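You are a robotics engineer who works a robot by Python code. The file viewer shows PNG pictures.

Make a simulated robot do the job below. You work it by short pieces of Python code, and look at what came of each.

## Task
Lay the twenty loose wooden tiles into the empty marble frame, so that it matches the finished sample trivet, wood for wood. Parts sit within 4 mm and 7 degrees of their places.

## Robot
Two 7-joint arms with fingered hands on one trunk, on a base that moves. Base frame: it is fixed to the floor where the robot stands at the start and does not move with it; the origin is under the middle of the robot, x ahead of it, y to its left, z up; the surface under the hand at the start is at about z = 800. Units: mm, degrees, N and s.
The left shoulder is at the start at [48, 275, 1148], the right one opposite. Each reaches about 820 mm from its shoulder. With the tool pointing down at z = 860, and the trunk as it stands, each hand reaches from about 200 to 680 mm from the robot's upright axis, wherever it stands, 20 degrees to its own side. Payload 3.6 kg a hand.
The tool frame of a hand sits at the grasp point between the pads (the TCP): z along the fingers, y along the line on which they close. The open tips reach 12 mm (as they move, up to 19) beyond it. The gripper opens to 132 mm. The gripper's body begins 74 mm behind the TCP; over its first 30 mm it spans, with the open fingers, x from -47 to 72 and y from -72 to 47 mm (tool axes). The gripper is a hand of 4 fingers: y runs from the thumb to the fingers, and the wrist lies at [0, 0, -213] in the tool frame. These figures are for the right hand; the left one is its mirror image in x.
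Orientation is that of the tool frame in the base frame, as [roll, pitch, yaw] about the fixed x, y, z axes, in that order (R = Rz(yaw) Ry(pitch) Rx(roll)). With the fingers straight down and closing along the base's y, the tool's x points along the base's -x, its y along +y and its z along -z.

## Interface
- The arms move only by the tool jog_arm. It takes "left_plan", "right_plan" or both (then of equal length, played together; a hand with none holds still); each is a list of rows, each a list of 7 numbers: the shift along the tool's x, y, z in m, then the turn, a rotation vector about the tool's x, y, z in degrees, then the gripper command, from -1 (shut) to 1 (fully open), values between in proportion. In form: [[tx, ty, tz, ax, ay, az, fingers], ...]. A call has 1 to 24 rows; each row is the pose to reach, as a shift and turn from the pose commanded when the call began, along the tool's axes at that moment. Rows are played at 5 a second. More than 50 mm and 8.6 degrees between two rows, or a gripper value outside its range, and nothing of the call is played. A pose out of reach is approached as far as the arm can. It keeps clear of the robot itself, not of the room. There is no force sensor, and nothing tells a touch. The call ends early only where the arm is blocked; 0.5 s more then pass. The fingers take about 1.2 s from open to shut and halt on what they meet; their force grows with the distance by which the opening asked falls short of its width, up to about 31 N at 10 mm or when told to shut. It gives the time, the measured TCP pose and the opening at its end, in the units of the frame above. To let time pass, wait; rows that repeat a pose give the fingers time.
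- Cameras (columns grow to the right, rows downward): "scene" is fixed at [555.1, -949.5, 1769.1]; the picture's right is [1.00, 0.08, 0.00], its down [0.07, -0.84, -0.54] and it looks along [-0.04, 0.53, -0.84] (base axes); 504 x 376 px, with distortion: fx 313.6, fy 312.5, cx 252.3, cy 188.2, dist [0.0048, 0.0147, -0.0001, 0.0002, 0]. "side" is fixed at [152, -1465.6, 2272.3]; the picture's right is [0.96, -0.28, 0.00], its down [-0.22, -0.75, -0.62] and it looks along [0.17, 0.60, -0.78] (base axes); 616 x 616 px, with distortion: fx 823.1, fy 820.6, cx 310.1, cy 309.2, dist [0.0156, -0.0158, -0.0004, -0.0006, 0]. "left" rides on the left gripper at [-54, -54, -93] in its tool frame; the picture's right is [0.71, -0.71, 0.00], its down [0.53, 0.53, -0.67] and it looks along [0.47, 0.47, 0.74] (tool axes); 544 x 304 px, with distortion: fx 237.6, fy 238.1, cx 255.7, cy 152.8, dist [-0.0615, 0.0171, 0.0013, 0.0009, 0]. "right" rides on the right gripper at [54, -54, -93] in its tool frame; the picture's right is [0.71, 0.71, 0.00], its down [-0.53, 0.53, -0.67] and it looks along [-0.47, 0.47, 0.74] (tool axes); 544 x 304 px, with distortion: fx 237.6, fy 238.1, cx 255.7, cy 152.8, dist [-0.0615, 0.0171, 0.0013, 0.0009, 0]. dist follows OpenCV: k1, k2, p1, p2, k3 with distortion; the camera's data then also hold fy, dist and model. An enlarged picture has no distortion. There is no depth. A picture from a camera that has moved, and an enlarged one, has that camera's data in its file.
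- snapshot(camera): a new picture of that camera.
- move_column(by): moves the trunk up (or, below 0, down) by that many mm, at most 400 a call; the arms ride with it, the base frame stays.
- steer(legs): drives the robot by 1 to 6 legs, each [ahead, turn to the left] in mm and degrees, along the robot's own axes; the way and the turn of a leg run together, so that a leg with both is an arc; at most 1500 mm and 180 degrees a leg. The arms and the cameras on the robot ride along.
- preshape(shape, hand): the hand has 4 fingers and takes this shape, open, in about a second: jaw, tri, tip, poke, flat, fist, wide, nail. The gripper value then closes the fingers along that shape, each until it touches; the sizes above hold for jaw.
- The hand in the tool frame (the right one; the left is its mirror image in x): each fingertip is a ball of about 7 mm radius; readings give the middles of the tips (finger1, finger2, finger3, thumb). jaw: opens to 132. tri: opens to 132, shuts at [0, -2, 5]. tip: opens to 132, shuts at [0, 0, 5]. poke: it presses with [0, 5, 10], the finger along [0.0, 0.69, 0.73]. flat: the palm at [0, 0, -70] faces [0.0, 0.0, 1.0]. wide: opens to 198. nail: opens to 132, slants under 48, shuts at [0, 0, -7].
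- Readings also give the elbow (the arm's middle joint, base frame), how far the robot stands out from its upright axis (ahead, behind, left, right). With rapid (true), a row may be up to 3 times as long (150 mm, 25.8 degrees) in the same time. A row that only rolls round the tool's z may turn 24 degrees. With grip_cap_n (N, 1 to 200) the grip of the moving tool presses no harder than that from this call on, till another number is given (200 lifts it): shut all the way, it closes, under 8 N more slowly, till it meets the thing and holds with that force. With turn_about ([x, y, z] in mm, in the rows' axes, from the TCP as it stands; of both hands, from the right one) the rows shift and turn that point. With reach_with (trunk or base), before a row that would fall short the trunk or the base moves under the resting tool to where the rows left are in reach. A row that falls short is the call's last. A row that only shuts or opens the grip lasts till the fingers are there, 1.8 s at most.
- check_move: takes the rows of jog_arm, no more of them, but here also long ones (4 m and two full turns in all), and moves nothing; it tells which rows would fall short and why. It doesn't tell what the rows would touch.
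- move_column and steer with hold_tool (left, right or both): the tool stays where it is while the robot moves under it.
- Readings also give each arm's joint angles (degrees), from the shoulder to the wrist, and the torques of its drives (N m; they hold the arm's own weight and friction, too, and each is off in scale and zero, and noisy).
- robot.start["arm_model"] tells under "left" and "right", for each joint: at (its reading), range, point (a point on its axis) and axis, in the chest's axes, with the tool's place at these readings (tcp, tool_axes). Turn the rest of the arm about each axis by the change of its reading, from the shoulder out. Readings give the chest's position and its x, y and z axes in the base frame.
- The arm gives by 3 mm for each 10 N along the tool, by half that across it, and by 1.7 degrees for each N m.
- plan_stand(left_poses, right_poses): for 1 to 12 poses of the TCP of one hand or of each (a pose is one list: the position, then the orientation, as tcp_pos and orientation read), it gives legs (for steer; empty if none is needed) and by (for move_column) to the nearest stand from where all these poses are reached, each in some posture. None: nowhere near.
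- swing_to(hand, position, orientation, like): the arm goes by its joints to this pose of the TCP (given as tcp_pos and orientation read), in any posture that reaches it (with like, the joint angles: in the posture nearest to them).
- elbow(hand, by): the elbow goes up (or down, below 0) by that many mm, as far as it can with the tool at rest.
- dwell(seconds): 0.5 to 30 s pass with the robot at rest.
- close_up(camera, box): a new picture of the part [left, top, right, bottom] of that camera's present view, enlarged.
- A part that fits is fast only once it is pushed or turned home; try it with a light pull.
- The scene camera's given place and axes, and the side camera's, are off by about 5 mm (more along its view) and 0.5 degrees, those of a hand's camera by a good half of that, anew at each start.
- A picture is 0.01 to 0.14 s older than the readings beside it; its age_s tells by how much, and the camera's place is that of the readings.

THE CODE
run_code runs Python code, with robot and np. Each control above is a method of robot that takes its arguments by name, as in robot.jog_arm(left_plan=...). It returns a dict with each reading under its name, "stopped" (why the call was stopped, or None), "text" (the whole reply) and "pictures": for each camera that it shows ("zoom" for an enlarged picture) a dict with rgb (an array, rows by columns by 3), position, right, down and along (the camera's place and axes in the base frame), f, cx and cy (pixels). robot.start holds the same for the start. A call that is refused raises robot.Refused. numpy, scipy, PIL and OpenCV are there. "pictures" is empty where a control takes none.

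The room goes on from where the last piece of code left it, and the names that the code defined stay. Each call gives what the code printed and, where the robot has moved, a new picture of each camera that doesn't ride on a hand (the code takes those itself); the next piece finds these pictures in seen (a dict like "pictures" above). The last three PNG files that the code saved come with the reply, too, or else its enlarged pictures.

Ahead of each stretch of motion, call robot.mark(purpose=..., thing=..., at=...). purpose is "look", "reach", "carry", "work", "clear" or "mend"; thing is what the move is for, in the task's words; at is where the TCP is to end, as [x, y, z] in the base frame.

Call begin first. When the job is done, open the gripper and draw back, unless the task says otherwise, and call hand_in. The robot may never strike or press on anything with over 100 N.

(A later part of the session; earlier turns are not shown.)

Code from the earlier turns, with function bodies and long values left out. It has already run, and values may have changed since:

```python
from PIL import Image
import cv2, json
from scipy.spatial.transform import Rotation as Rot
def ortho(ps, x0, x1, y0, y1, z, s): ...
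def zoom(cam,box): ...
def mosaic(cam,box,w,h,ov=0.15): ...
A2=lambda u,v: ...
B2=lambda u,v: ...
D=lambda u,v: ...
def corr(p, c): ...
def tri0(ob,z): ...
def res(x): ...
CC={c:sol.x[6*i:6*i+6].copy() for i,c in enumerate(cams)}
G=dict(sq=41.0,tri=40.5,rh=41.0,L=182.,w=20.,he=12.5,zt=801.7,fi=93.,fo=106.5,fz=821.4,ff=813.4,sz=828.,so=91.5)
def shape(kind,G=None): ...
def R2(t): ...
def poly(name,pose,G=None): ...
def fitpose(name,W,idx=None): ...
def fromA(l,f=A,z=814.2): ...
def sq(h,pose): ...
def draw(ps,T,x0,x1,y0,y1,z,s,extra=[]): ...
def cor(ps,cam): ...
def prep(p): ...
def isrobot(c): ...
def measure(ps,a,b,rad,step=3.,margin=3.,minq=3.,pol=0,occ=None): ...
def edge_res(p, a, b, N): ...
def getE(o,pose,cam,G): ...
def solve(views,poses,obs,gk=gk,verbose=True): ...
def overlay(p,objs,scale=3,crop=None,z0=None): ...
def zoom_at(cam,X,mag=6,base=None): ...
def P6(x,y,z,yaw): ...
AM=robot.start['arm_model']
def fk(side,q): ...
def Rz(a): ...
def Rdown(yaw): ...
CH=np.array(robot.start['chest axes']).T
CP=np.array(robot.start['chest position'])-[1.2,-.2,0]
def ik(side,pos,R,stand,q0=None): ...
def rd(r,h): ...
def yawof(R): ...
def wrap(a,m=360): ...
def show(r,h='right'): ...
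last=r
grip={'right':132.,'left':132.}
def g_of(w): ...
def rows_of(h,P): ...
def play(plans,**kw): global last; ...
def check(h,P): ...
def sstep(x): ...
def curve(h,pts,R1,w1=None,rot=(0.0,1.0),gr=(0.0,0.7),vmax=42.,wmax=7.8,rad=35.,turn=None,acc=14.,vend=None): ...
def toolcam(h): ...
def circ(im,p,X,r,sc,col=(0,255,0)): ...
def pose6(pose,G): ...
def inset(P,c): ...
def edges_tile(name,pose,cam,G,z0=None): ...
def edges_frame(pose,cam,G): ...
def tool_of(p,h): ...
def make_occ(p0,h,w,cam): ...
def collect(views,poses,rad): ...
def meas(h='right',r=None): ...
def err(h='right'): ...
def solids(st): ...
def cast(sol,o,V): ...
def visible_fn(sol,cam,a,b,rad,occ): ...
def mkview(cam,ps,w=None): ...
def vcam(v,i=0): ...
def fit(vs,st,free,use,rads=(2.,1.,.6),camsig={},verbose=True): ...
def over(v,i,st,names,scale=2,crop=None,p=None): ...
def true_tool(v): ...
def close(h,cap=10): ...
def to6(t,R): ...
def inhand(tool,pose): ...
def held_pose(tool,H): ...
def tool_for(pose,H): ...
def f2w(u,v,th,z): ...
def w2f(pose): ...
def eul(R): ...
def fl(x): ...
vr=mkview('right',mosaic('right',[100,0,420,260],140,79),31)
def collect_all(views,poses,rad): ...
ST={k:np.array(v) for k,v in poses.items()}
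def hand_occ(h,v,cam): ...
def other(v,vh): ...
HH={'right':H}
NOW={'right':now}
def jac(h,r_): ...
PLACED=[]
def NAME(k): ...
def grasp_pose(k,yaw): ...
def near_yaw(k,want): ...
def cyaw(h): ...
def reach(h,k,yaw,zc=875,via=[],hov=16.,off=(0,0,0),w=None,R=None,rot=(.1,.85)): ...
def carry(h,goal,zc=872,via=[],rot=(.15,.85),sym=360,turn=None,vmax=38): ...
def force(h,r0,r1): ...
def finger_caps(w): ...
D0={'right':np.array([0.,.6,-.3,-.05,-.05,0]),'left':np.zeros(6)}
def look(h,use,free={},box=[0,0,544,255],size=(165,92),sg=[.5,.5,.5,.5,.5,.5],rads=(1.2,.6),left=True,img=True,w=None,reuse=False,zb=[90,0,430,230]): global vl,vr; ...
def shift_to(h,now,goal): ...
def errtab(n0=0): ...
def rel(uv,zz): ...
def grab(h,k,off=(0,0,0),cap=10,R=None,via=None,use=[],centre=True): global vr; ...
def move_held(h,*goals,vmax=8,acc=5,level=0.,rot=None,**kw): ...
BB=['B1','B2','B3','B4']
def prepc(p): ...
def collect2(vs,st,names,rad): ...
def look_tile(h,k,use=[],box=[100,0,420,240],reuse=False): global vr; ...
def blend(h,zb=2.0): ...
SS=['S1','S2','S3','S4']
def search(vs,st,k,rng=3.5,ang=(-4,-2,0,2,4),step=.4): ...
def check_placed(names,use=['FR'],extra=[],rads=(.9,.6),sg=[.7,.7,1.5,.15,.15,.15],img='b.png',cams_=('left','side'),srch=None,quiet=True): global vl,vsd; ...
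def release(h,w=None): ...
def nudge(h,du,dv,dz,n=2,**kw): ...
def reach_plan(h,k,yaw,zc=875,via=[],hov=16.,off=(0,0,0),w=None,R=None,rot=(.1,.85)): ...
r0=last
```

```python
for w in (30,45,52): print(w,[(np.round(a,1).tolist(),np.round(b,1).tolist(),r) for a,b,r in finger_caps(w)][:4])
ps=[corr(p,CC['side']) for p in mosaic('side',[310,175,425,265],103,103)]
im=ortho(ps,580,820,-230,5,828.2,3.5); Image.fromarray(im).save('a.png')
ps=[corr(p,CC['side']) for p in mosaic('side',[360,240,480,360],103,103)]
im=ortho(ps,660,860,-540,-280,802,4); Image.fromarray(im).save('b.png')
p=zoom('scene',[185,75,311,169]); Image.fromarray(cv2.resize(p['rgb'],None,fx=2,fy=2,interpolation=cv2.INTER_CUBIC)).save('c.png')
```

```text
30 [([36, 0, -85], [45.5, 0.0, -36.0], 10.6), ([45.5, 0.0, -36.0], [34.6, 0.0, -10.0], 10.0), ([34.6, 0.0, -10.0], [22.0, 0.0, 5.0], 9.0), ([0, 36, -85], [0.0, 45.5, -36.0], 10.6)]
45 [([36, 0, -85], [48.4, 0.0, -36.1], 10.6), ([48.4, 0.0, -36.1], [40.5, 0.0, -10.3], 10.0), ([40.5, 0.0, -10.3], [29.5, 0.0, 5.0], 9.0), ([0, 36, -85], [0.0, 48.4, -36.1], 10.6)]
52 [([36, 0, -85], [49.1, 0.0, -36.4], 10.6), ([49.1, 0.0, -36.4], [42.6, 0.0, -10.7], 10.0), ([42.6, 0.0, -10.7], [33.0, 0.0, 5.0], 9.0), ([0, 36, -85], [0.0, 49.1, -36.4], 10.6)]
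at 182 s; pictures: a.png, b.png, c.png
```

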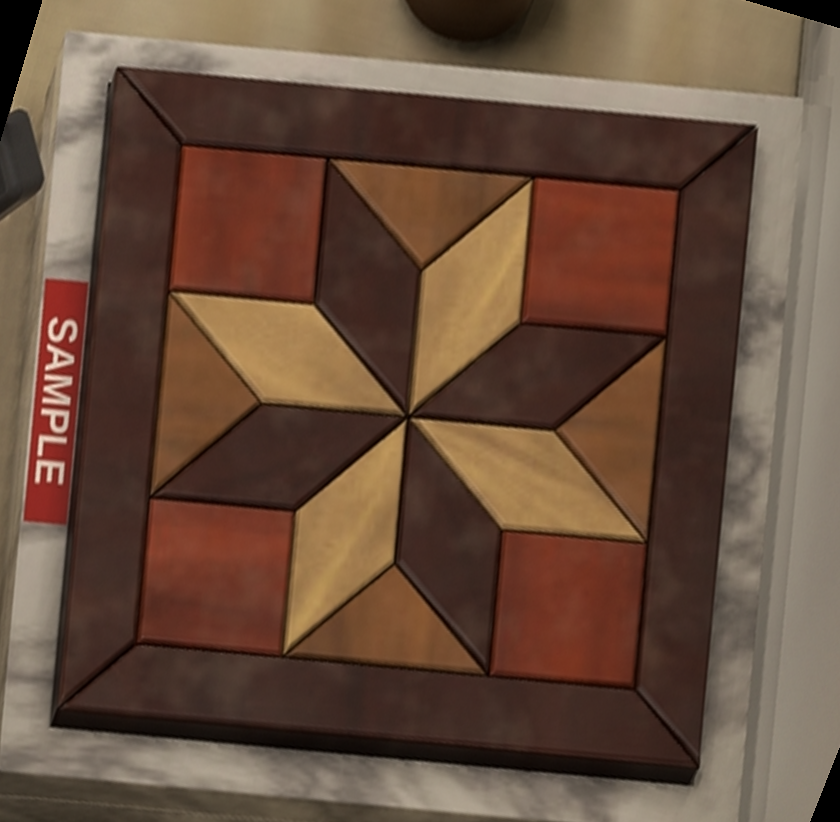

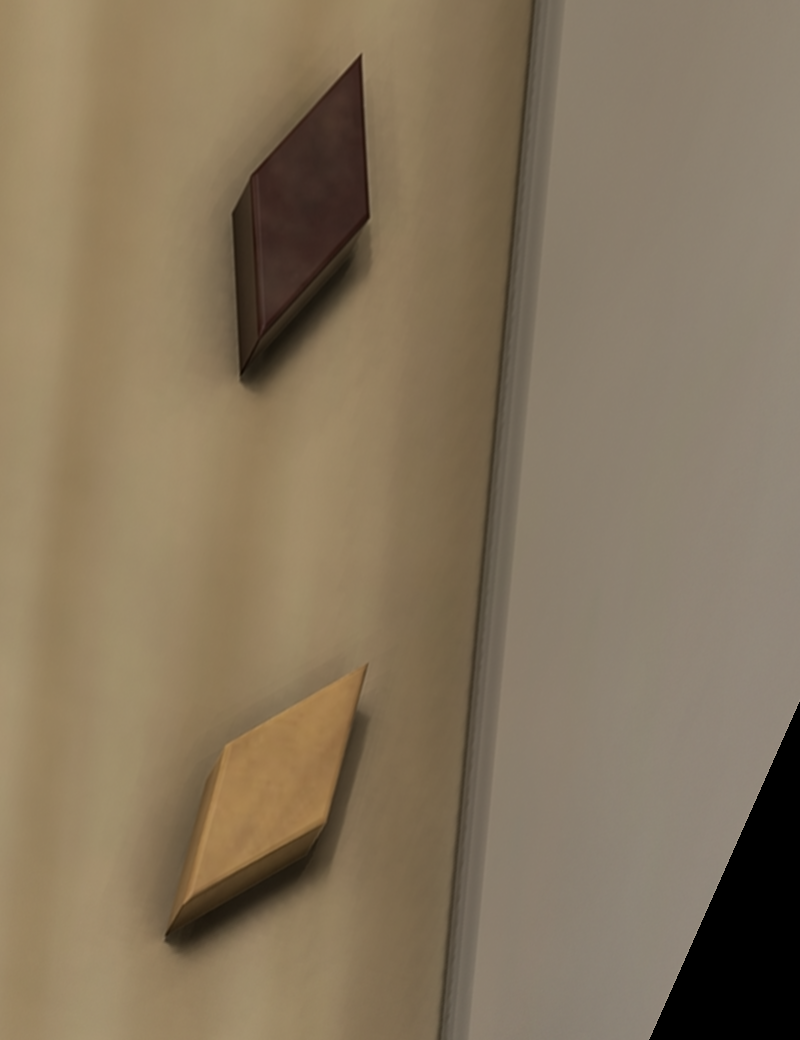

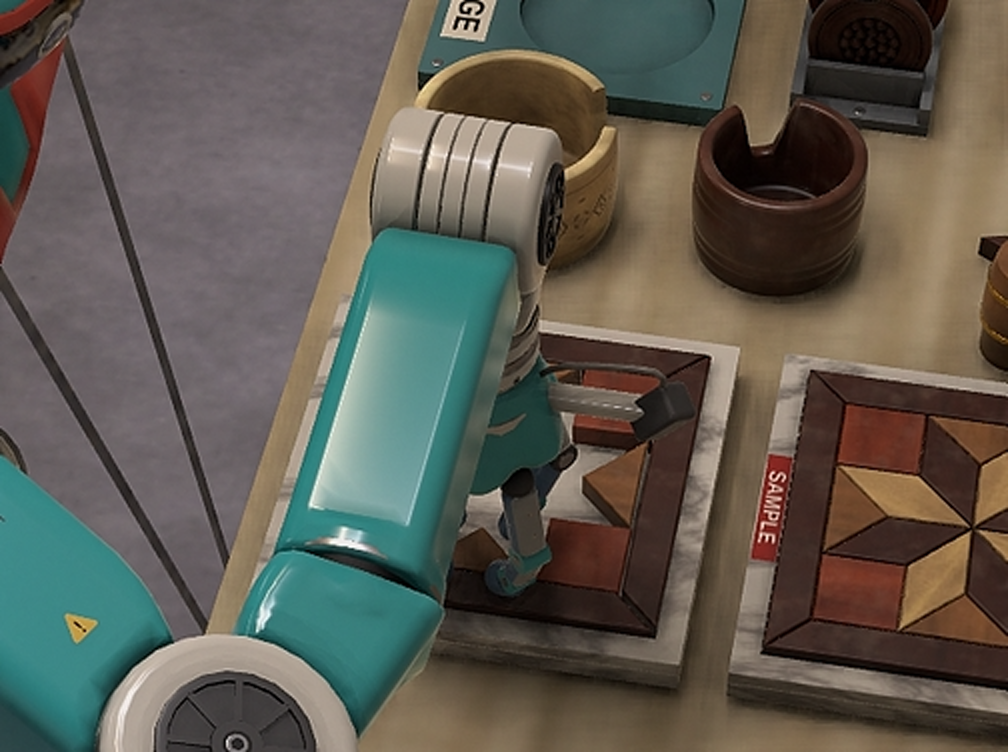

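```python
def chk_pose(h,p,R,mid=None):
    P=[]
    if mid is not None: P.append((np.array(mid,float),R,grip[h]))
    P.append((np.array(p,float),R,grip[h]))
    t=robot.check_move(**{h+'_plan':rows_of(h,P)})['text']; return t.split('fingertips at')[0]
def dirv(a): return np.array([np.cos(np.radians(a)),np.sin(np.radians(a)),0])
for k,yaw,az,offs in [('L2',367.5,187.5,(10,14,18,22)),('D3',385.4,205.4,(0,7))]:
    for o in offs:
        g,R=grasp_pose(k,yaw); g=g+dirv(az)*o
        print(k,o,g,chk_pose('right',g-[0,0,1.6],R,g+[0,0,20]))
for yaw in (213.5,303.5,393.5):
  for az,o in ((123.5,0),(123.5,18),(123.5,28)):
    g,R=grasp_pose('D4',yaw); g=g+dirv(az)*o
    print('D4',yaw,o,g,chk_pose('left',g-[0,0,1.6],R,g+[0,0,20]))
```

```text
L2 10 [ 714.02 -485.75  817.6 ] right hand would fall short: row 1, 2 (row 1: the arm is stretched; short by 9.0 mm and 1.0 degrees; the last pose is in reach with the trunk moved by -50.0 mm; with reach_with the robot looks for a place from which the rows are in reach)
right 
L2 14 [ 710.05 -486.27  817.6 ] right hand would fall short: row 1, 2 (row 1: the arm is stretched; short by 6.0 mm and 1.0 degrees; the last pose is in reach with the trunk moved by -50.0 mm; with reach_with the robot looks for a place from which the rows are in reach)
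right 
L2 18 [ 706.09 -486.79  817.6 ] right hand would fall short: row 2 (row 2: the arm is stretched; short by 21.0 mm and 0.0 degrees; the last pose is in reach with the trunk moved by -50.0 mm; with reach_with the robot looks for a place from which the rows are in reach)
right 
L2 22 [ 702.12 -487.32  817.6 ] every row is in reach
right 
D3 0 [ 732.61 -338.8   817.6 ] every row is in reach
right 
D3 7 [ 726.29 -341.8   817.6 ] every row is in reach
right 
D4 213.5 0 [740.72  99.62 817.6 ] left hand would fall short: row 1, 2 (row 1: the arm is stretched; short by 26.0 mm and 8.0 degrees; the last pose is in reach with the trunk moved by -150.0 mm; with reach_with the robot looks for a place from which the rows are in reach)
left 
D4 213.5 18 [730.78 114.63 817.6 ] left hand would fall short: row 1, 2 (row 1: the arm is stretched; short by 12.0 mm and 4.0 degrees; the last pose is in reach with the trunk moved by -50.0 mm; with reach_with the robot looks for a place from which the rows are in reach)
left 
D4 213.5 28 [725.26 122.96 817.6 ] left hand would fall short: row 1, 2 (row 1: the arm is stretched; short by 3.0 mm and 1.0 degrees; the last pose is in reach with the trunk moved by -50.0 mm; with reach_with the robot looks for a place from which the rows are in reach)
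left 
D4 303.5 0 [740.72  99.62 817.6 ] left hand would fall short: row 1, 2 (row 1: the arm is stretched; short by 26.0 mm and 1.0 degrees; the last pose is in reach with the trunk moved by -150.0 mm; with reach_with the robot looks for a place from which the rows are in reach)
left 
D4 303.5 18 [730.78 114.63 817.6 ] left hand would fall short: row 1, 2 (row 1: the arm is stretched; short by 11.0 mm and 0.0 degrees; the last pose is in reach with the trunk moved by -50.0 mm; with reach_with the robot looks for a place from which the rows are in reach)
left 
D4 303.5 28 [725.26 122.96 817.6 ] left hand would fall short: row 1, 2 (row 1: the arm is stretched; short by 4.0 mm and 0.0 degrees; the last pose is in reach with the trunk moved by -50.0 mm; with reach_with the robot looks for a place from which the rows are in reach)
left 
D4 393.5 0 [740.72  99.62 817.6 ] left hand would fall short: row 1, 2 (row 1: the arm is stretched; short by 27.0 mm and 6.0 degrees; the last pose is in reach with the trunk moved by -150.0 mm; with reach_with the robot looks for a place from which the rows are in reach)
left 
D4 393.5 18 [730.78 114.63 817.6 ] left hand would fall short: row 1, 2 (row 1: the arm is stretched; short by 12.0 mm and 3.0 degrees; the last pose is in reach with the trunk moved by -50.0 mm; with reach_with the robot looks for a place from which the rows are in reach)
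left 
D4 393.5 28 [725.26 122.96 817.6 ] left hand would fall short: row 1, 2 (row 1: the arm is stretched; short by 4.0 mm and 1.0 degrees; the last pose is in reach with the trunk moved by -50.0 mm; with reach_with the robot looks for a place from which the rows are in reach)
left
at 182 s; pictures: scene, side
```

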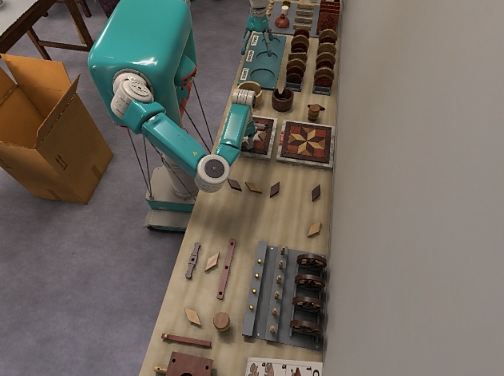

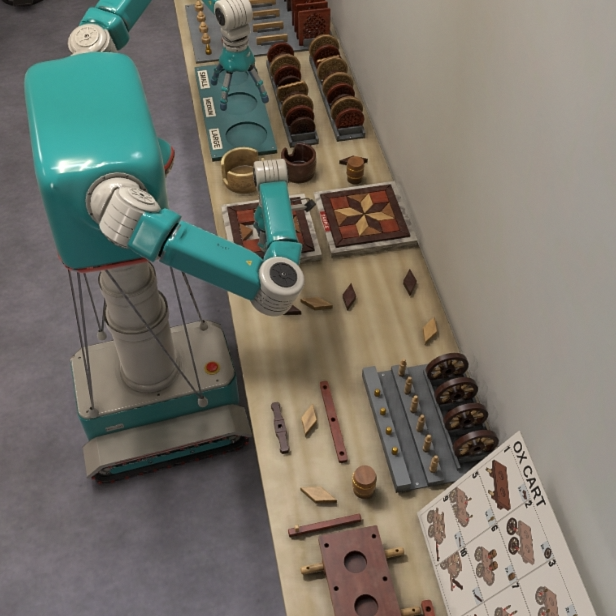

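```python
import re
g0,R=grasp_pose('D4',303.5)
for o in range(-28,62,5):
    g=g0+dirv(-16.4)*o
    t=chk_pose('left',g-[0,0,1.6],R)
    m=re.search(r'short by ([\d.]+)',t); m2=re.search(r'trunk moved by ([-\d.]+)',t)
    print(o,m and m.group(1),m2 and m2.group(1),'' if m2 or not m else t[:260])
print(AM['left']['range'],CP,CH)
```

```text
-28 None None 
-23 5.0 -50.0 
-18 11.0 -50.0 
-13 16.0 -100.0 
-8 21.0 -100.0 
-3 27.0 -150.0 
2 32.0 -150.0 
7 38.0 -200.0 
12 43.0 -250.0 
17 48.0 None left hand would fall short: row 1 (row 1: the arm is stretched; short by 48.0 mm and 1.0 degrees; no clear posture reaches the last pose from here; it does with the base 100.0 mm ahead and 0.0 to the left; it does with the tool turned by [-6.0, -29.0, 0.0] deg
22 54.0 None left hand would fall short: row 1 (row 1: the arm is stretched; short by 54.0 mm and 1.0 degrees; no clear posture reaches the last pose from here; it does with the base 100.0 mm ahead and 0.0 to the left; it does with the tool turned by [-6.0, -29.0, 0.0] deg
27 58.0 -150.0 
32 64.0 -150.0 
37 69.0 -150.0 
42 75.0 -150.0 
47 79.0 -150.0 
52 85.0 -150.0 
57 90.0 -300.0 
[[-66.0, 170.0], [-23.0, 147.0], [-147.0, 147.0], [2.0, 144.0], [-164.0, 164.0], [-115.0, 115.0], [-172.0, 172.0]] [   7.    -0.3 1123. ] [[ 1.    0.    0.04]
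 [ 0.    1.   -0.  ]
 [-0.04  0.    1.  ]]
at 182 s; pictures: scene, side
```

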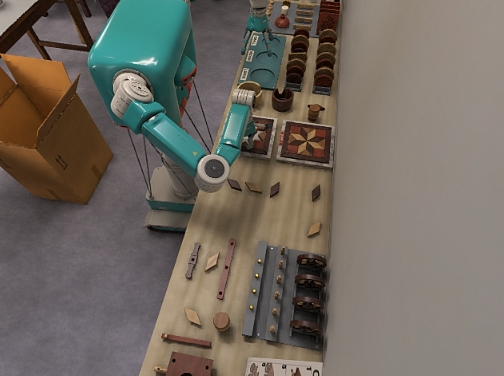

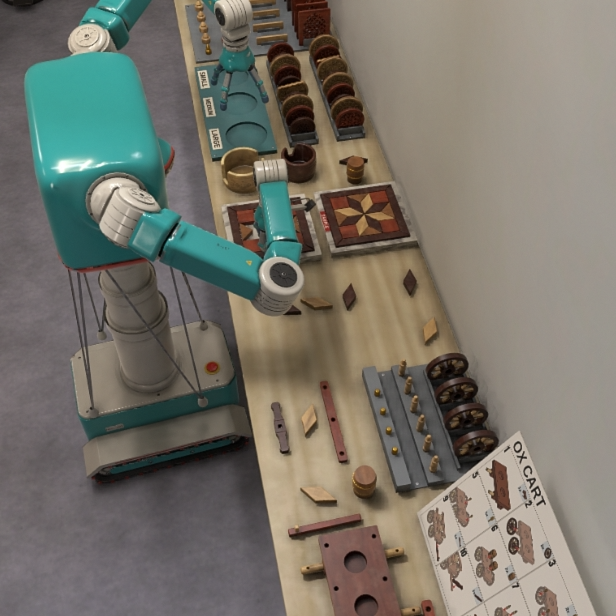

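```python
def grid(im,x0,y1,s,step=20):
    im=im.copy(); h,w=im.shape[:2]
    for x in np.arange(np.ceil(x0/step)*step,x0+w/s,step):
        c=int((x-x0)*s); cv2.line(im,(c,0),(c,h),(0,255,255),1) if x%100==0 else [cv2.circle(im,(c,int((y1-y)*s)),1,(0,255,255),-1) for y in np.arange(np.floor(y1/step)*step,y1-h/s,-step)]
        cv2.putText(im,str(int(x)),(c-12,12),0,.35,(255,255,0),1)
    for y in np.arange(np.floor(y1/step)*step,y1-h/s,-step):
        c=int((y1-y)*s); cv2.putText(im,str(int(y)),(0,c+3),0,.35,(255,255,0),1)
    return im
ps=[corr(p,CC['side']) for p in mosaic('side',[350,290,500,420],103,103)]
Image.fromarray(grid(ortho(ps,560,820,-660,-420,802,4),560,-420,4)).save('a.png')
ps2=[corr(p,CC['scene']) for p in mosaic('scene',[240,205,345,300],84,63)]
Image.fromarray(grid(ortho(ps2,560,820,-660,-420,802,4),560,-420,4)).save('b.png')
p=zoom('side',[370,300,490,420]); Image.fromarray(cv2.resize(p['rgb'],None,fx=1.5,fy=1.5,interpolation=cv2.INTER_CUBIC)).save('c.png')
```

```text
at 182 s; pictures: a.png, b.png, c.png
```

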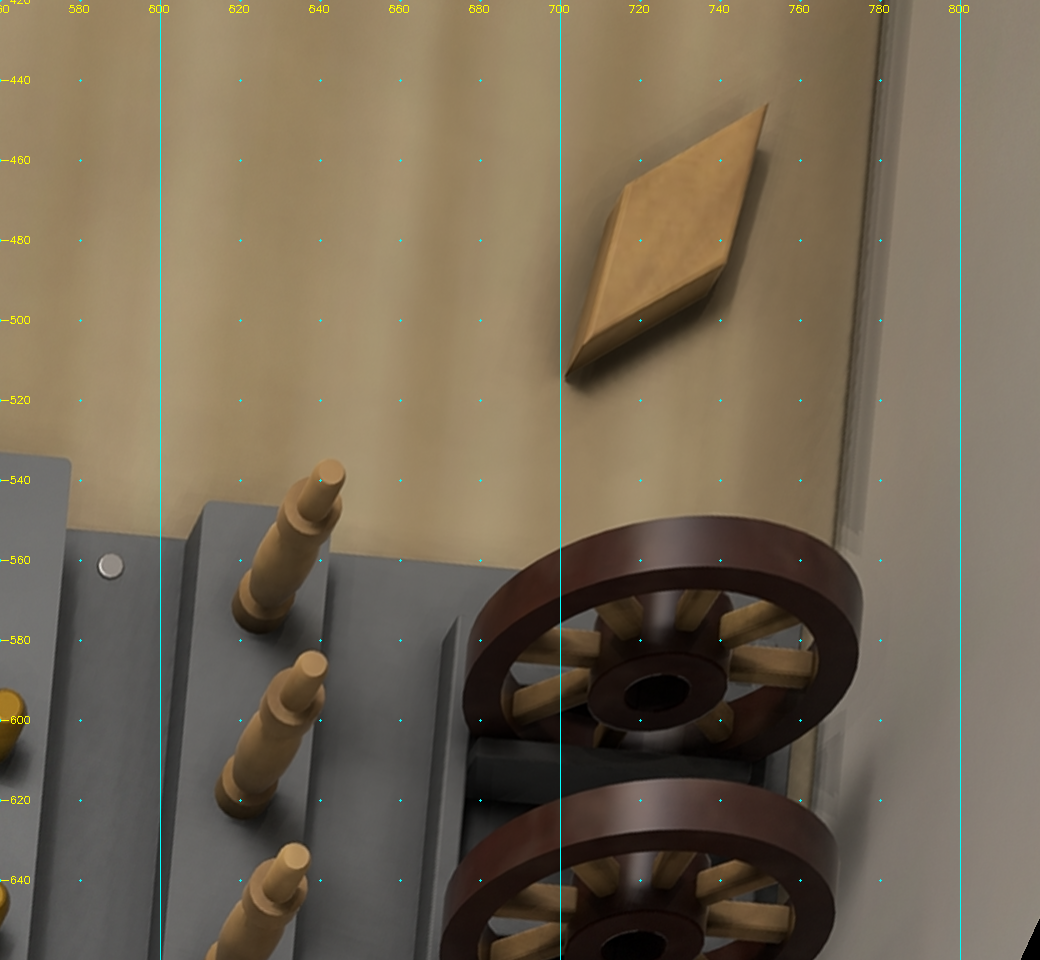

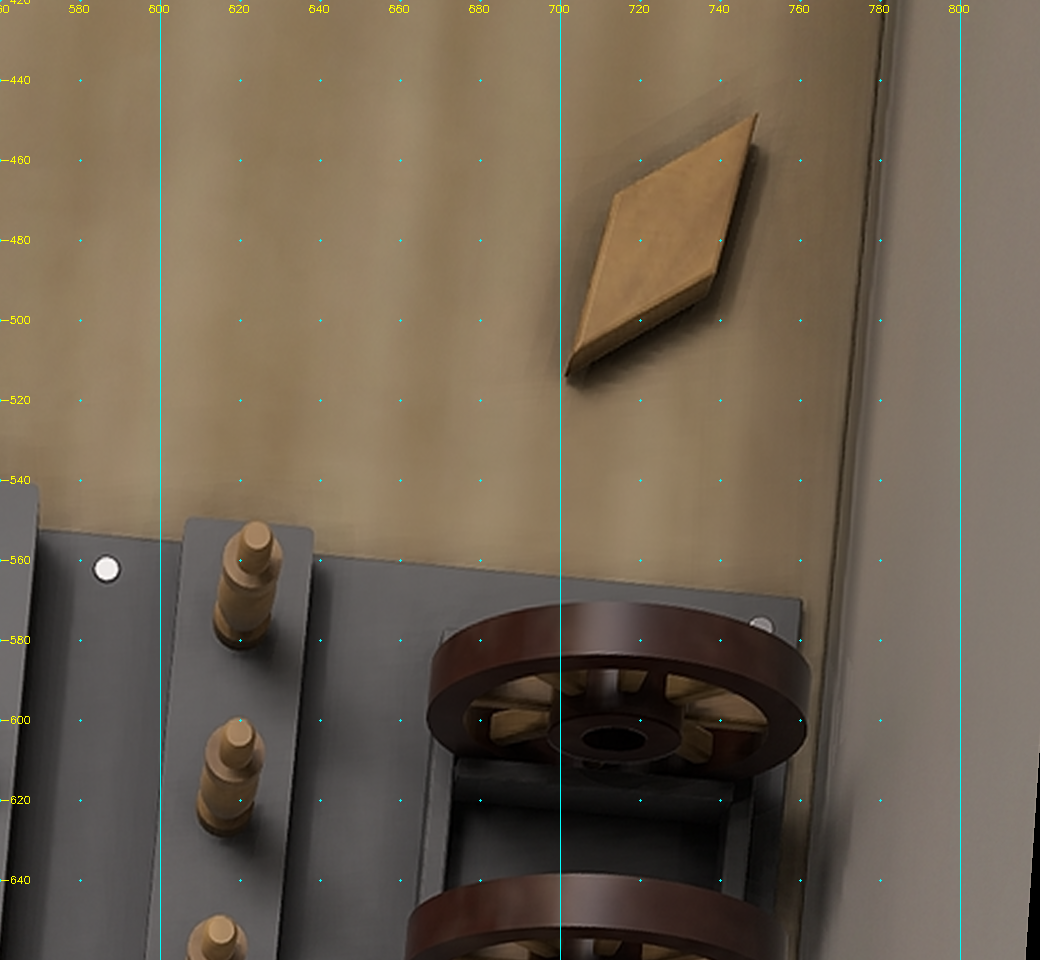

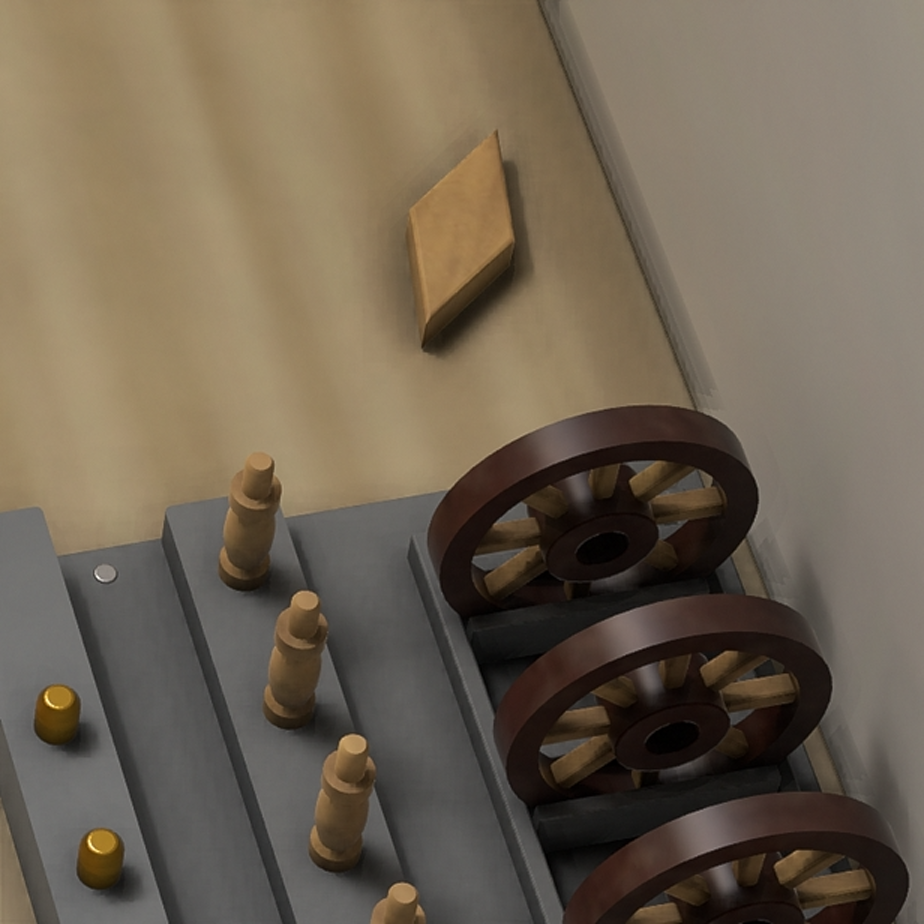

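```python
TT=['T1','T2','T3','T4']
def poly(k,q): return shape(k[0])@R2(q[2]).T+np.array(q[:2])
def sep(A,B):
    best=-1e9
    for P,Q in((A,B),(B,A)):
        c=P.mean(0)
        for i in range(len(P)):
            e=P[(i+1)%len(P)]-P[i]; n=np.array([e[1],-e[0]])/np.linalg.norm(e); n*=np.sign(n@(P[i]-c))
            best=max(best,((Q-P[i])@n).min())
    return best
def gaps(k,q,lim=4.5):
    A=poly(k,q); return {o:round(sep(A,poly(o,w2f(ST[o]))),2) for o in PLACED if o!=k and sep(A,poly(o,w2f(ST[o])))<lim}
def slot(a,out=0.,side=0.): 
    c=R2(a)@[38.8+out,side]; return np.array([c[0],c[1],a])
for o,s in((0,0),(1.2,0),(2,0),(1.5,.3),(-2,0)): print(o,s,slot(67.5,o,s),gaps('L2',slot(67.5,o,s)))
def tiltR(az,deg):
    # the wrist leans toward azimuth az
    return Rot.from_rotvec(np.cross([0,0,1],dirv(az))*deg,degrees=True).as_matrix()
yL=near_yaw('L2',367.5); RL=tiltR(172,2.0)@Rdown(yL); offL=dirv(187.5)*22+dirv(277.5)*1.5
print(RL@[0,0,-213])
P=reach_plan('right','L2',yL,zc=866,hov=18,off=offL,w=84,R=RL); print(len(P),P[-1][0]); print(check('right',P))
g,_=grasp_pose('L2',yL)
print(check('right',P+[(g+offL-[0,0,2],RL,84)]))
print(check('right',P+[(g+offL*.8-[0,0,2],RL,84)]))
```

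```text
0 0 [14.85 35.85 67.5 ] {'B3': np.float64(1.83), 'S2': np.float64(1.03), 'T3': np.float64(1.59)}
1.2 0 [15.31 36.96 67.5 ] {'B3': np.float64(0.72), 'S2': np.float64(0.57), 'T3': np.float64(1.14)}
2 0 [15.61 37.69 67.5 ] {'B3': np.float64(-0.02), 'S2': np.float64(0.26), 'T3': np.float64(0.84)}
1.5 0.3 [15.14 37.35 67.5 ] {'B3': np.float64(0.33), 'S2': np.float64(0.73), 'T3': np.float64(0.75)}
-2 0 [14.08 34.   67.5 ] {'B3': np.float64(3.67), 'S2': np.float64(1.8), 'T3': np.float64(2.36)}
[ -7.36   1.03 212.87]
16 [ 702.02 -488.8   834.  ]
every row is in reach
right fingertips at the last pose, as now bent (base frame): [[722.0, -487.0, 830.0], [704.0, -510.0, 830.0], [681.0, -492.0, 829.0], [699.0, -469.0, 829.0]]
every row is in reach
right fingertips at the last pose, as now bent (base frame): [[723.0, -487.0, 812.0], [704.0, -510.0, 811.0], [681.0, -492.0, 810.0], [699.0, -469.0, 811.0]]
every row is in reach
right fingertips at the last pose, as now bent (base frame): [[727.0, -486.0, 812.0], [709.0, -509.0, 811.0], [685.0, -491.0, 810.0], [703.0, -468.0, 811.0]]
at 182 s; pictures: scene, side
```

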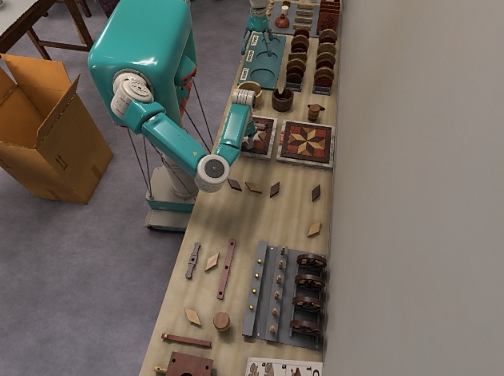

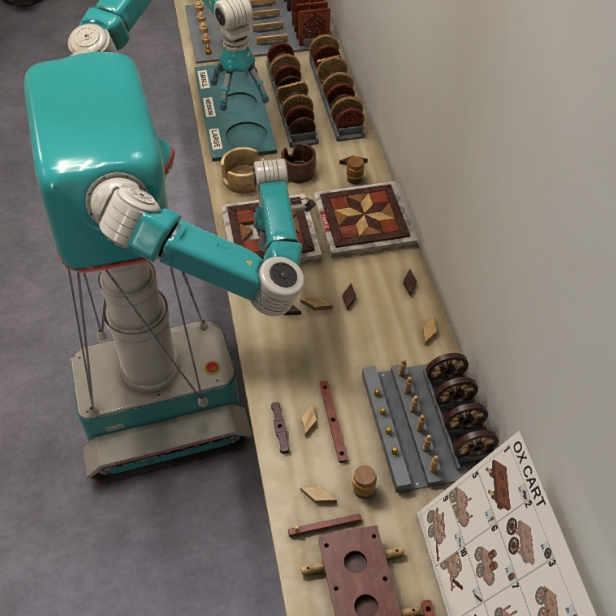

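```python
r=reach('right','L2',yL,zc=866,hov=18,off=offL,w=84,R=RL)
look_tile('right','L2',use=[])
check_placed(TT+SS,use=['FR']+BB,srch=[])
Image.fromarray(cv2.resize(zoom_at('scene',[730,-480,880],5)['rgb'],None,fx=2,fy=2,interpolation=cv2.INTER_CUBIC)).save('c.png')
```

```text
16 rows
t 186.0 stop None right tcp [702.4, -490.1, 833.8] [179.6, -1.6, 7.3] w 83.8 q [70.0, 47.2, -59.7, 28.9, -98.2, 81.8, -103.3]
   tips [[47.9, 0.1, 5.4], [0.1, 47.3, 4.9], [-47.9, 0.9, 4.6], [-0.2, -48.7, 4.3]] base [95.4, -6.0, 0.1] chest [105.8, 0.0, 1122.3]
  L2 [ 725.97 -484.12   52.31] moved [ 2.04  0.33 -0.18] sd [0.38 0.39 0.16]
  edges {'ri:L2': (74, 0.05)}
   right d [-0.8   0.55  0.66 -0.05 -0.06 -0.01]
  tool [ 702.51 -490.67  834.36] [179.5   -1.61   7.23] err [ 0.49 -1.87  0.36]
  PLACED T1 [ 60.21  -1.58  90.49 814.55  -0.03  -0.02]
  PLACED T2 [ -0.81 -62.16   0.61 814.73  -0.    -0.04]
  PLACED T3 [  -0.69   62.33 -179.48  814.74   -0.01    0.06]
  PLACED T4 [-61.24   1.13 -89.89 814.88  -0.04  -0.01]
  PLACED S1 [-51.61 -50.8    0.38 814.95  -0.03  -0.07]
  PLACED S2 [ 50.94  51.48   0.17 814.68   0.01  -0.09]
  PLACED S3 [-51.23  51.03  -0.44 814.87  -0.07  -0.08]
  PLACED S4 [ 50.42 -51.95  90.58 814.92  -0.25   0.16]
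at 186 s; pictures: scene, side, a.png, b.png, c.png
```

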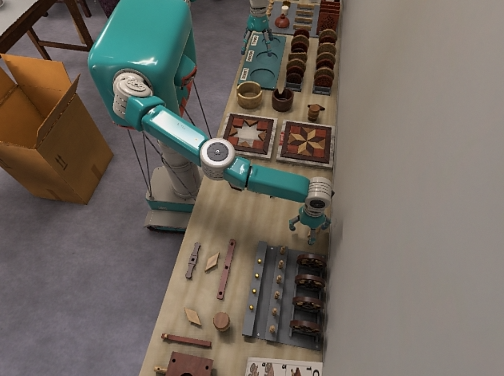

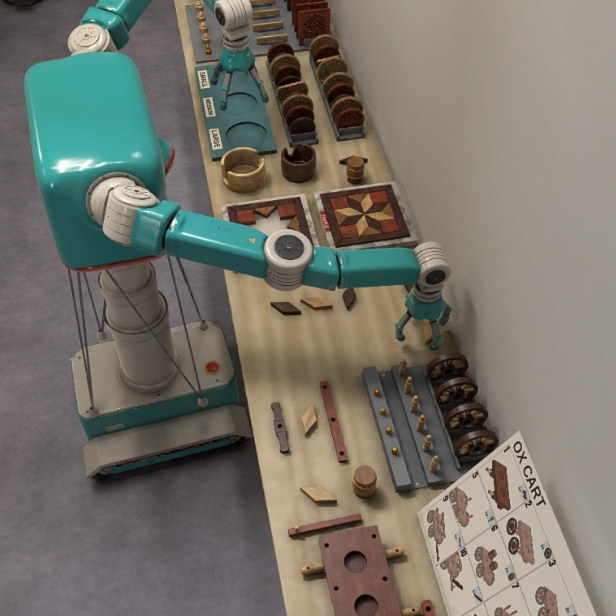

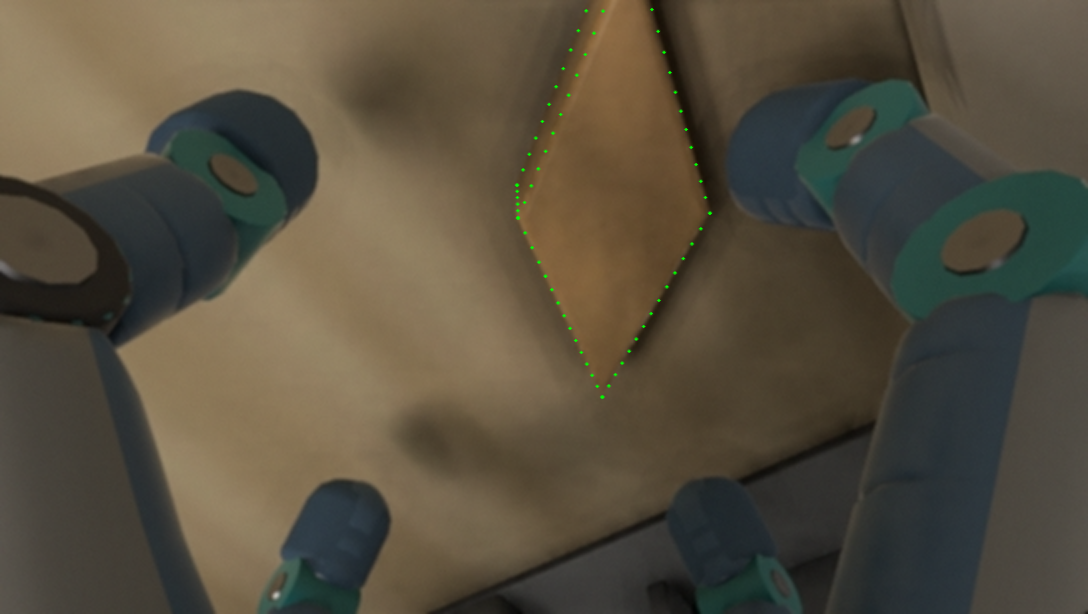

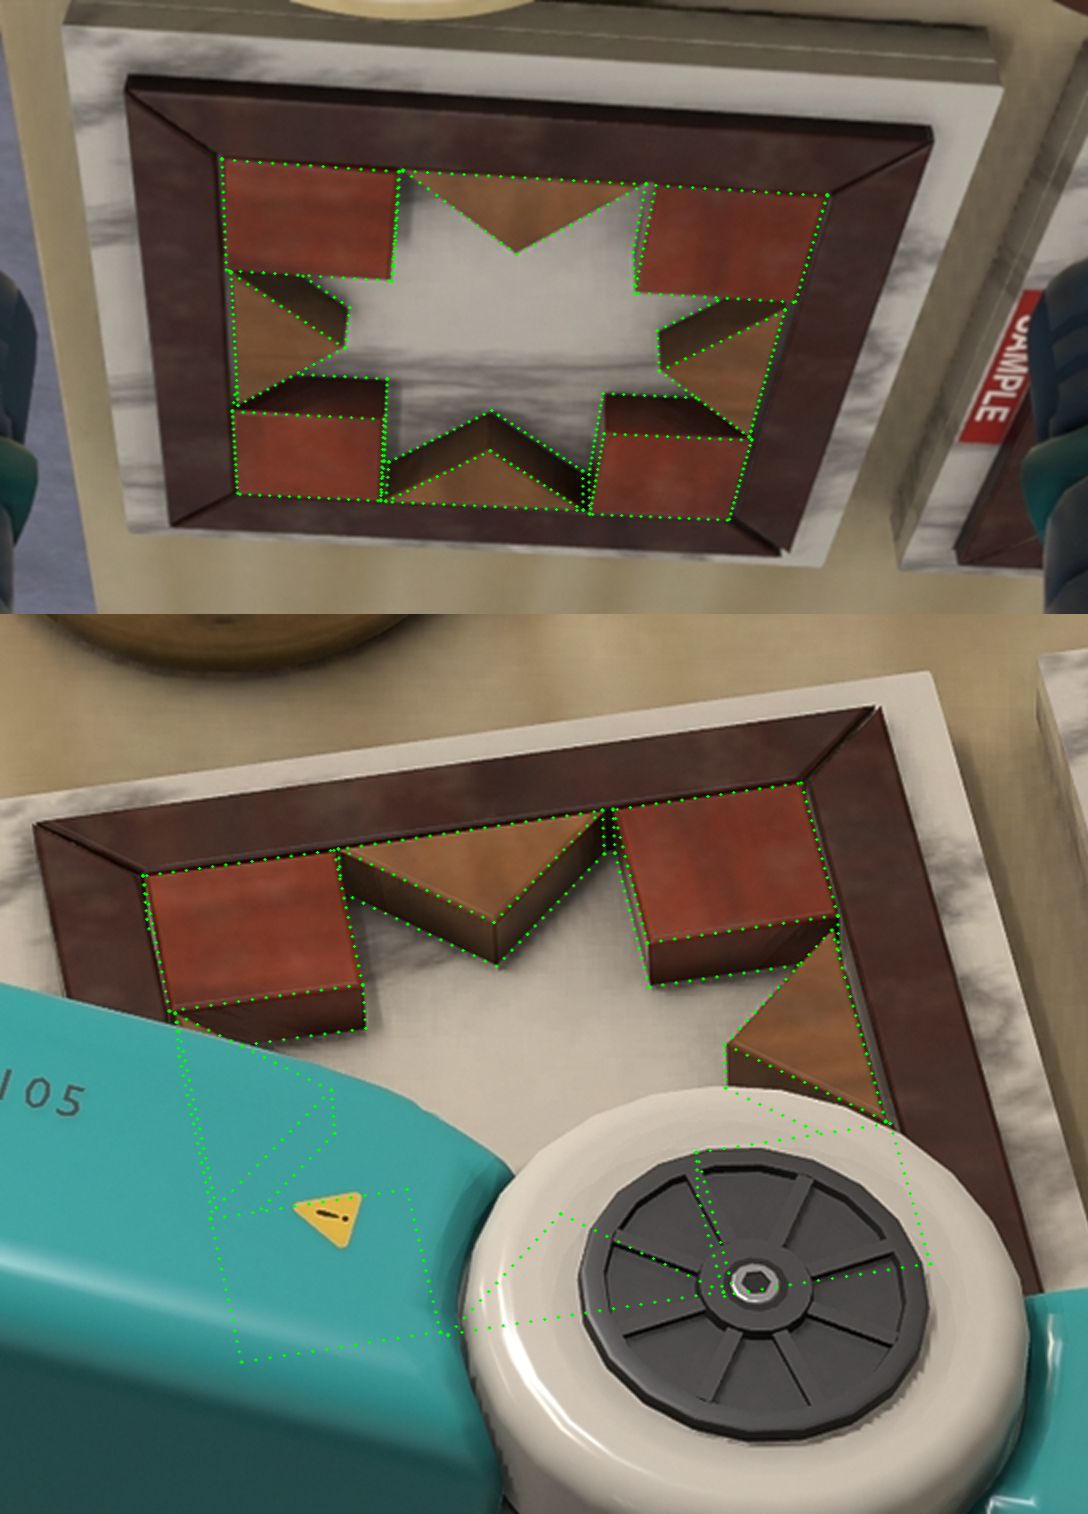

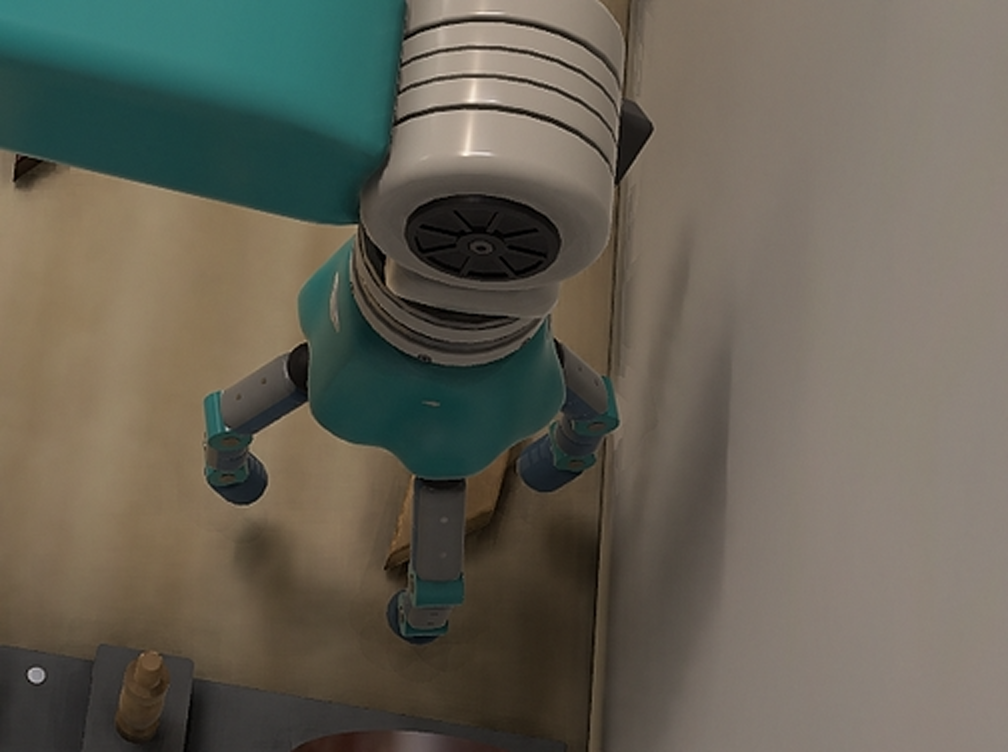

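```python
blend('right',1.0); print(NOW['right'][0]); grab('right','L2',off=offL+[0,0,-.1],cap=5)
print(ST['L2'],Rot.from_matrix(HH['right'][1]).as_euler('xyz',degrees=True))
```

```text
[ 702.51 -490.67  834.69]
4 rows; at grasp [-0.07  1.05  0.06]
t 189.6 stop None right tcp [703.4, -487.9, 818.0] [179.6, -1.7, 7.3] w 27.9 q [69.9, 44.2, -60.0, 23.8, -98.2, 79.8, -105.5]
   tips [[24.8, -0.2, 5.6], [0.3, 23.1, 5.9], [-18.8, 0.1, 5.9], [-0.3, -20.7, 5.7]] base [95.4, -6.0, 0.1] chest [105.7, -0.1, 1122.3]
  L2 [ 706.61 -486.53   52.16  802.     -0.04    0.02] moved [ 1.68  1.04 -0.14  0.   -0.04  0.02] sd [0.49 0.51 0.25 0.1  0.2  0.2 ]
  edges {'ri:L2': (35, 0.17)}
   right d [-0.14  0.28  0.25 -0.02 -0.01 -0.  ]
  H [ 1.46 -0.85 15.46] tool [ 704.78 -487.5   817.41]
[ 706.61 -486.53   52.16  802.     -0.04    0.02] [-178.46   -0.97  -44.92]
at 190 s; pictures: scene, side, b.png
```

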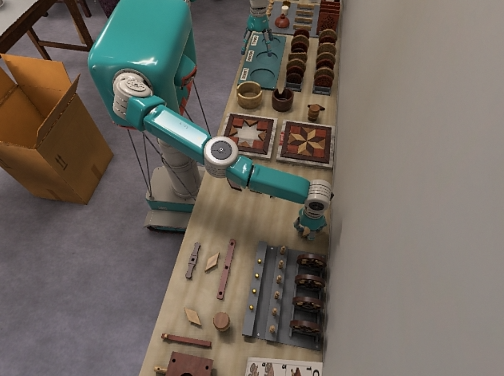

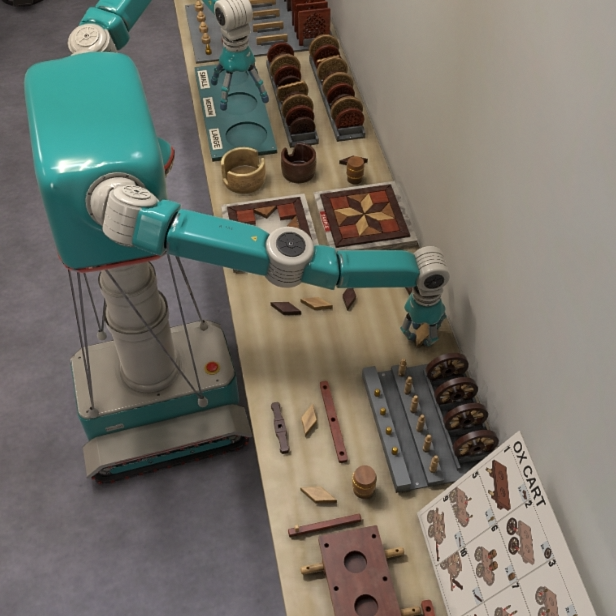

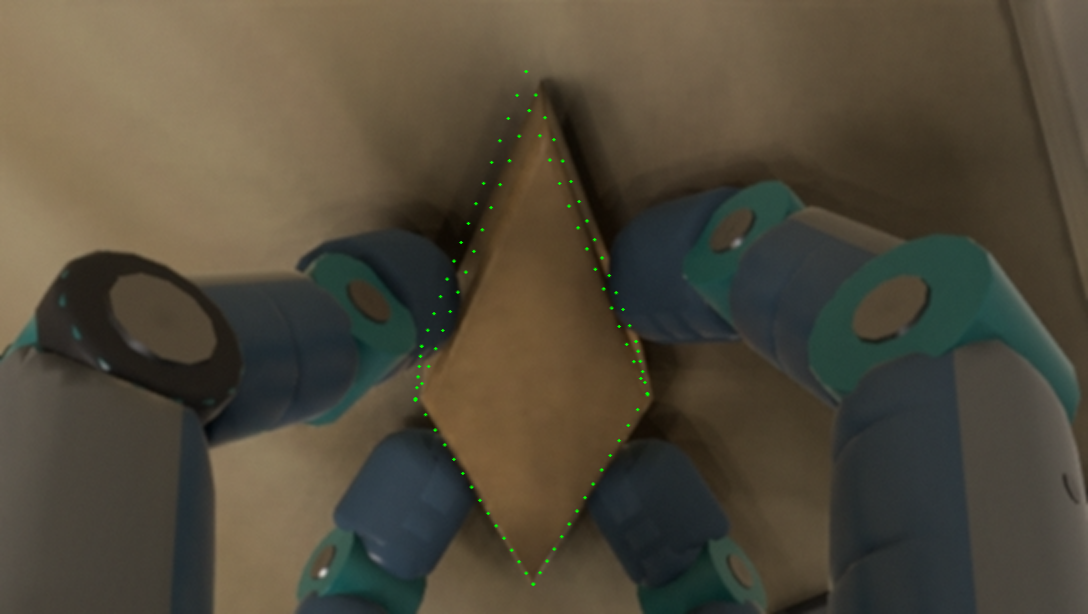

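```python
def regrab_fit(h,k):
    global vr
    vr['d']=D0[h].copy(); ST[k][3:]=[G['zt'],0,0]
    print(search([vr],ST,k,rng=3,ang=(-4,-3,-2,-1,0,1,2,3,4),step=.3))
    fit([vr],ST,{k:[1,1,2,.1,.2,.2]},[],rads=(1,.6)); NOW[h]=true_tool(vr); HH[h]=inhand(NOW[h],ST[k]); print('  H',HH[h][0],'tool',NOW[h][0])
    Image.fromarray(over(vr,0,ST,[k],p=zoom(h,[130,30,390,190]))).save('b.png')
regrab_fit('right','L2')
```

```text
(array([ 0.6, -1.2]), -3)
  L2 [ 707.18 -487.44   50.5   802.      0.02   -0.02] moved [-0.02  0.29  1.33 -0.    0.02 -0.02] sd [0.5  0.52 0.27 0.1  0.19 0.2 ]
  edges {'ri:L2': (38, 0.03)}
   right d [ 0.04  0.03  0.03 -0.01  0.    0.  ]
  H [ 1.53  0.22 15.48] tool [ 705.15 -487.36  817.42]
at 190 s; pictures: b.png
```

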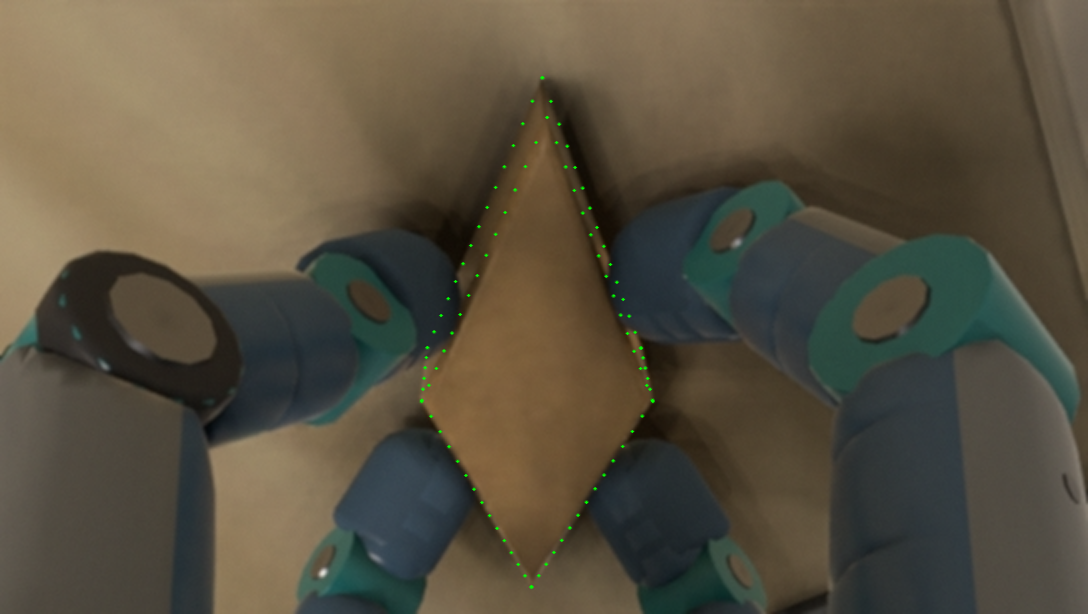

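```python
def USE(): return ['FR']+[k for k in PLACED]
LK=dict(sg=[.8,.8,2,1,1.5,1.5],rads=(1.5,.9,.6),zb=[110,20,410,210])
q=slot(67.5,-1.2,.3)
r=carry('right',(q[0],q[1],q[2],831.2),zc=864,sym=180)
look('right',USE(),**LK); print(gaps('L2',w2f(ST['L2'])))
```

```text
21 rows, yaw 379.0624297842201
t 194.3 stop None right tcp [474.9, -60.2, 844.9] [179.6, -1.4, 18.9] w 27.0 q [69.9, 29.8, -68.0, 108.4, -107.8, 94.6, -19.9]
   tips [[24.1, -0.2, 6.3], [0.3, 21.5, 4.9], [-18.1, -0.1, 5.3], [0.4, -19.1, 5.2]] base [95.4, -6.0, 0.1] chest [105.7, -0.2, 1121.8]
  L2 [478.31 -58.45  62.41 829.43   0.37  -0.21] moved [ 0.29  0.19  0.34  0.28  0.43 -0.53] sd [0.15 0.19 0.14 0.17 0.4  0.6 ]
  edges {'ri:L2': (42, 0.04), 'ri:FR': (87, 0.02), 'ri:B2': (16, 0.05), 'ri:B3': (20, 0.17), 'ri:B1': (17, 0.12), 'ri:B4': (40, 0.04), 'ri:S1': (53, 0.08), 'ri:S4': (8, 0.01), 'ri:S2': (16, 0.12), 'ri:S3': (10, 0.1), 'ri:T1': (10, 0.31), 'ri:T4': (8, 0.07), 'ri:T3': (11, 0.04), 'ri:T2': (57, 0.08), 'le:L2': (35, 0.16), 'le:FR': (209, 0.07), 'le:B2': (43, 0.03), 'le:B3': (80, 0.02), 'le:B1': (74, 0.04), 'le:B4': (28, 0.06), 'le:S1': (48, 0.05), 'le:S4': (11, 0.03), 'le:S2': (26, 0.06), 'le:S3': (29, 0.02), 'le:T1': (15, 0.42), 'le:T4': (61, 0.05), 'le:T3': (29, 0.07), 'le:T2': (14, 0.05)}
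   right d [-0.89  1.13  0.13  0.04  0.04  0.03]
  tool [476.07 -58.94 844.6 ] [179.58  -1.44  18.85] err [ 0.03 -0.1  -0.42] [-0.05  0.3  -0.21]
  HELD L2 in frame [ 14.08  34.92  67.62 829.43   0.37  -0.21] H [ 1.9   0.14 15.23]
{'B3': np.float64(2.72), 'S2': np.float64(1.82), 'T3': np.float64(1.72)}
at 194 s; pictures: scene, side, a.png
```

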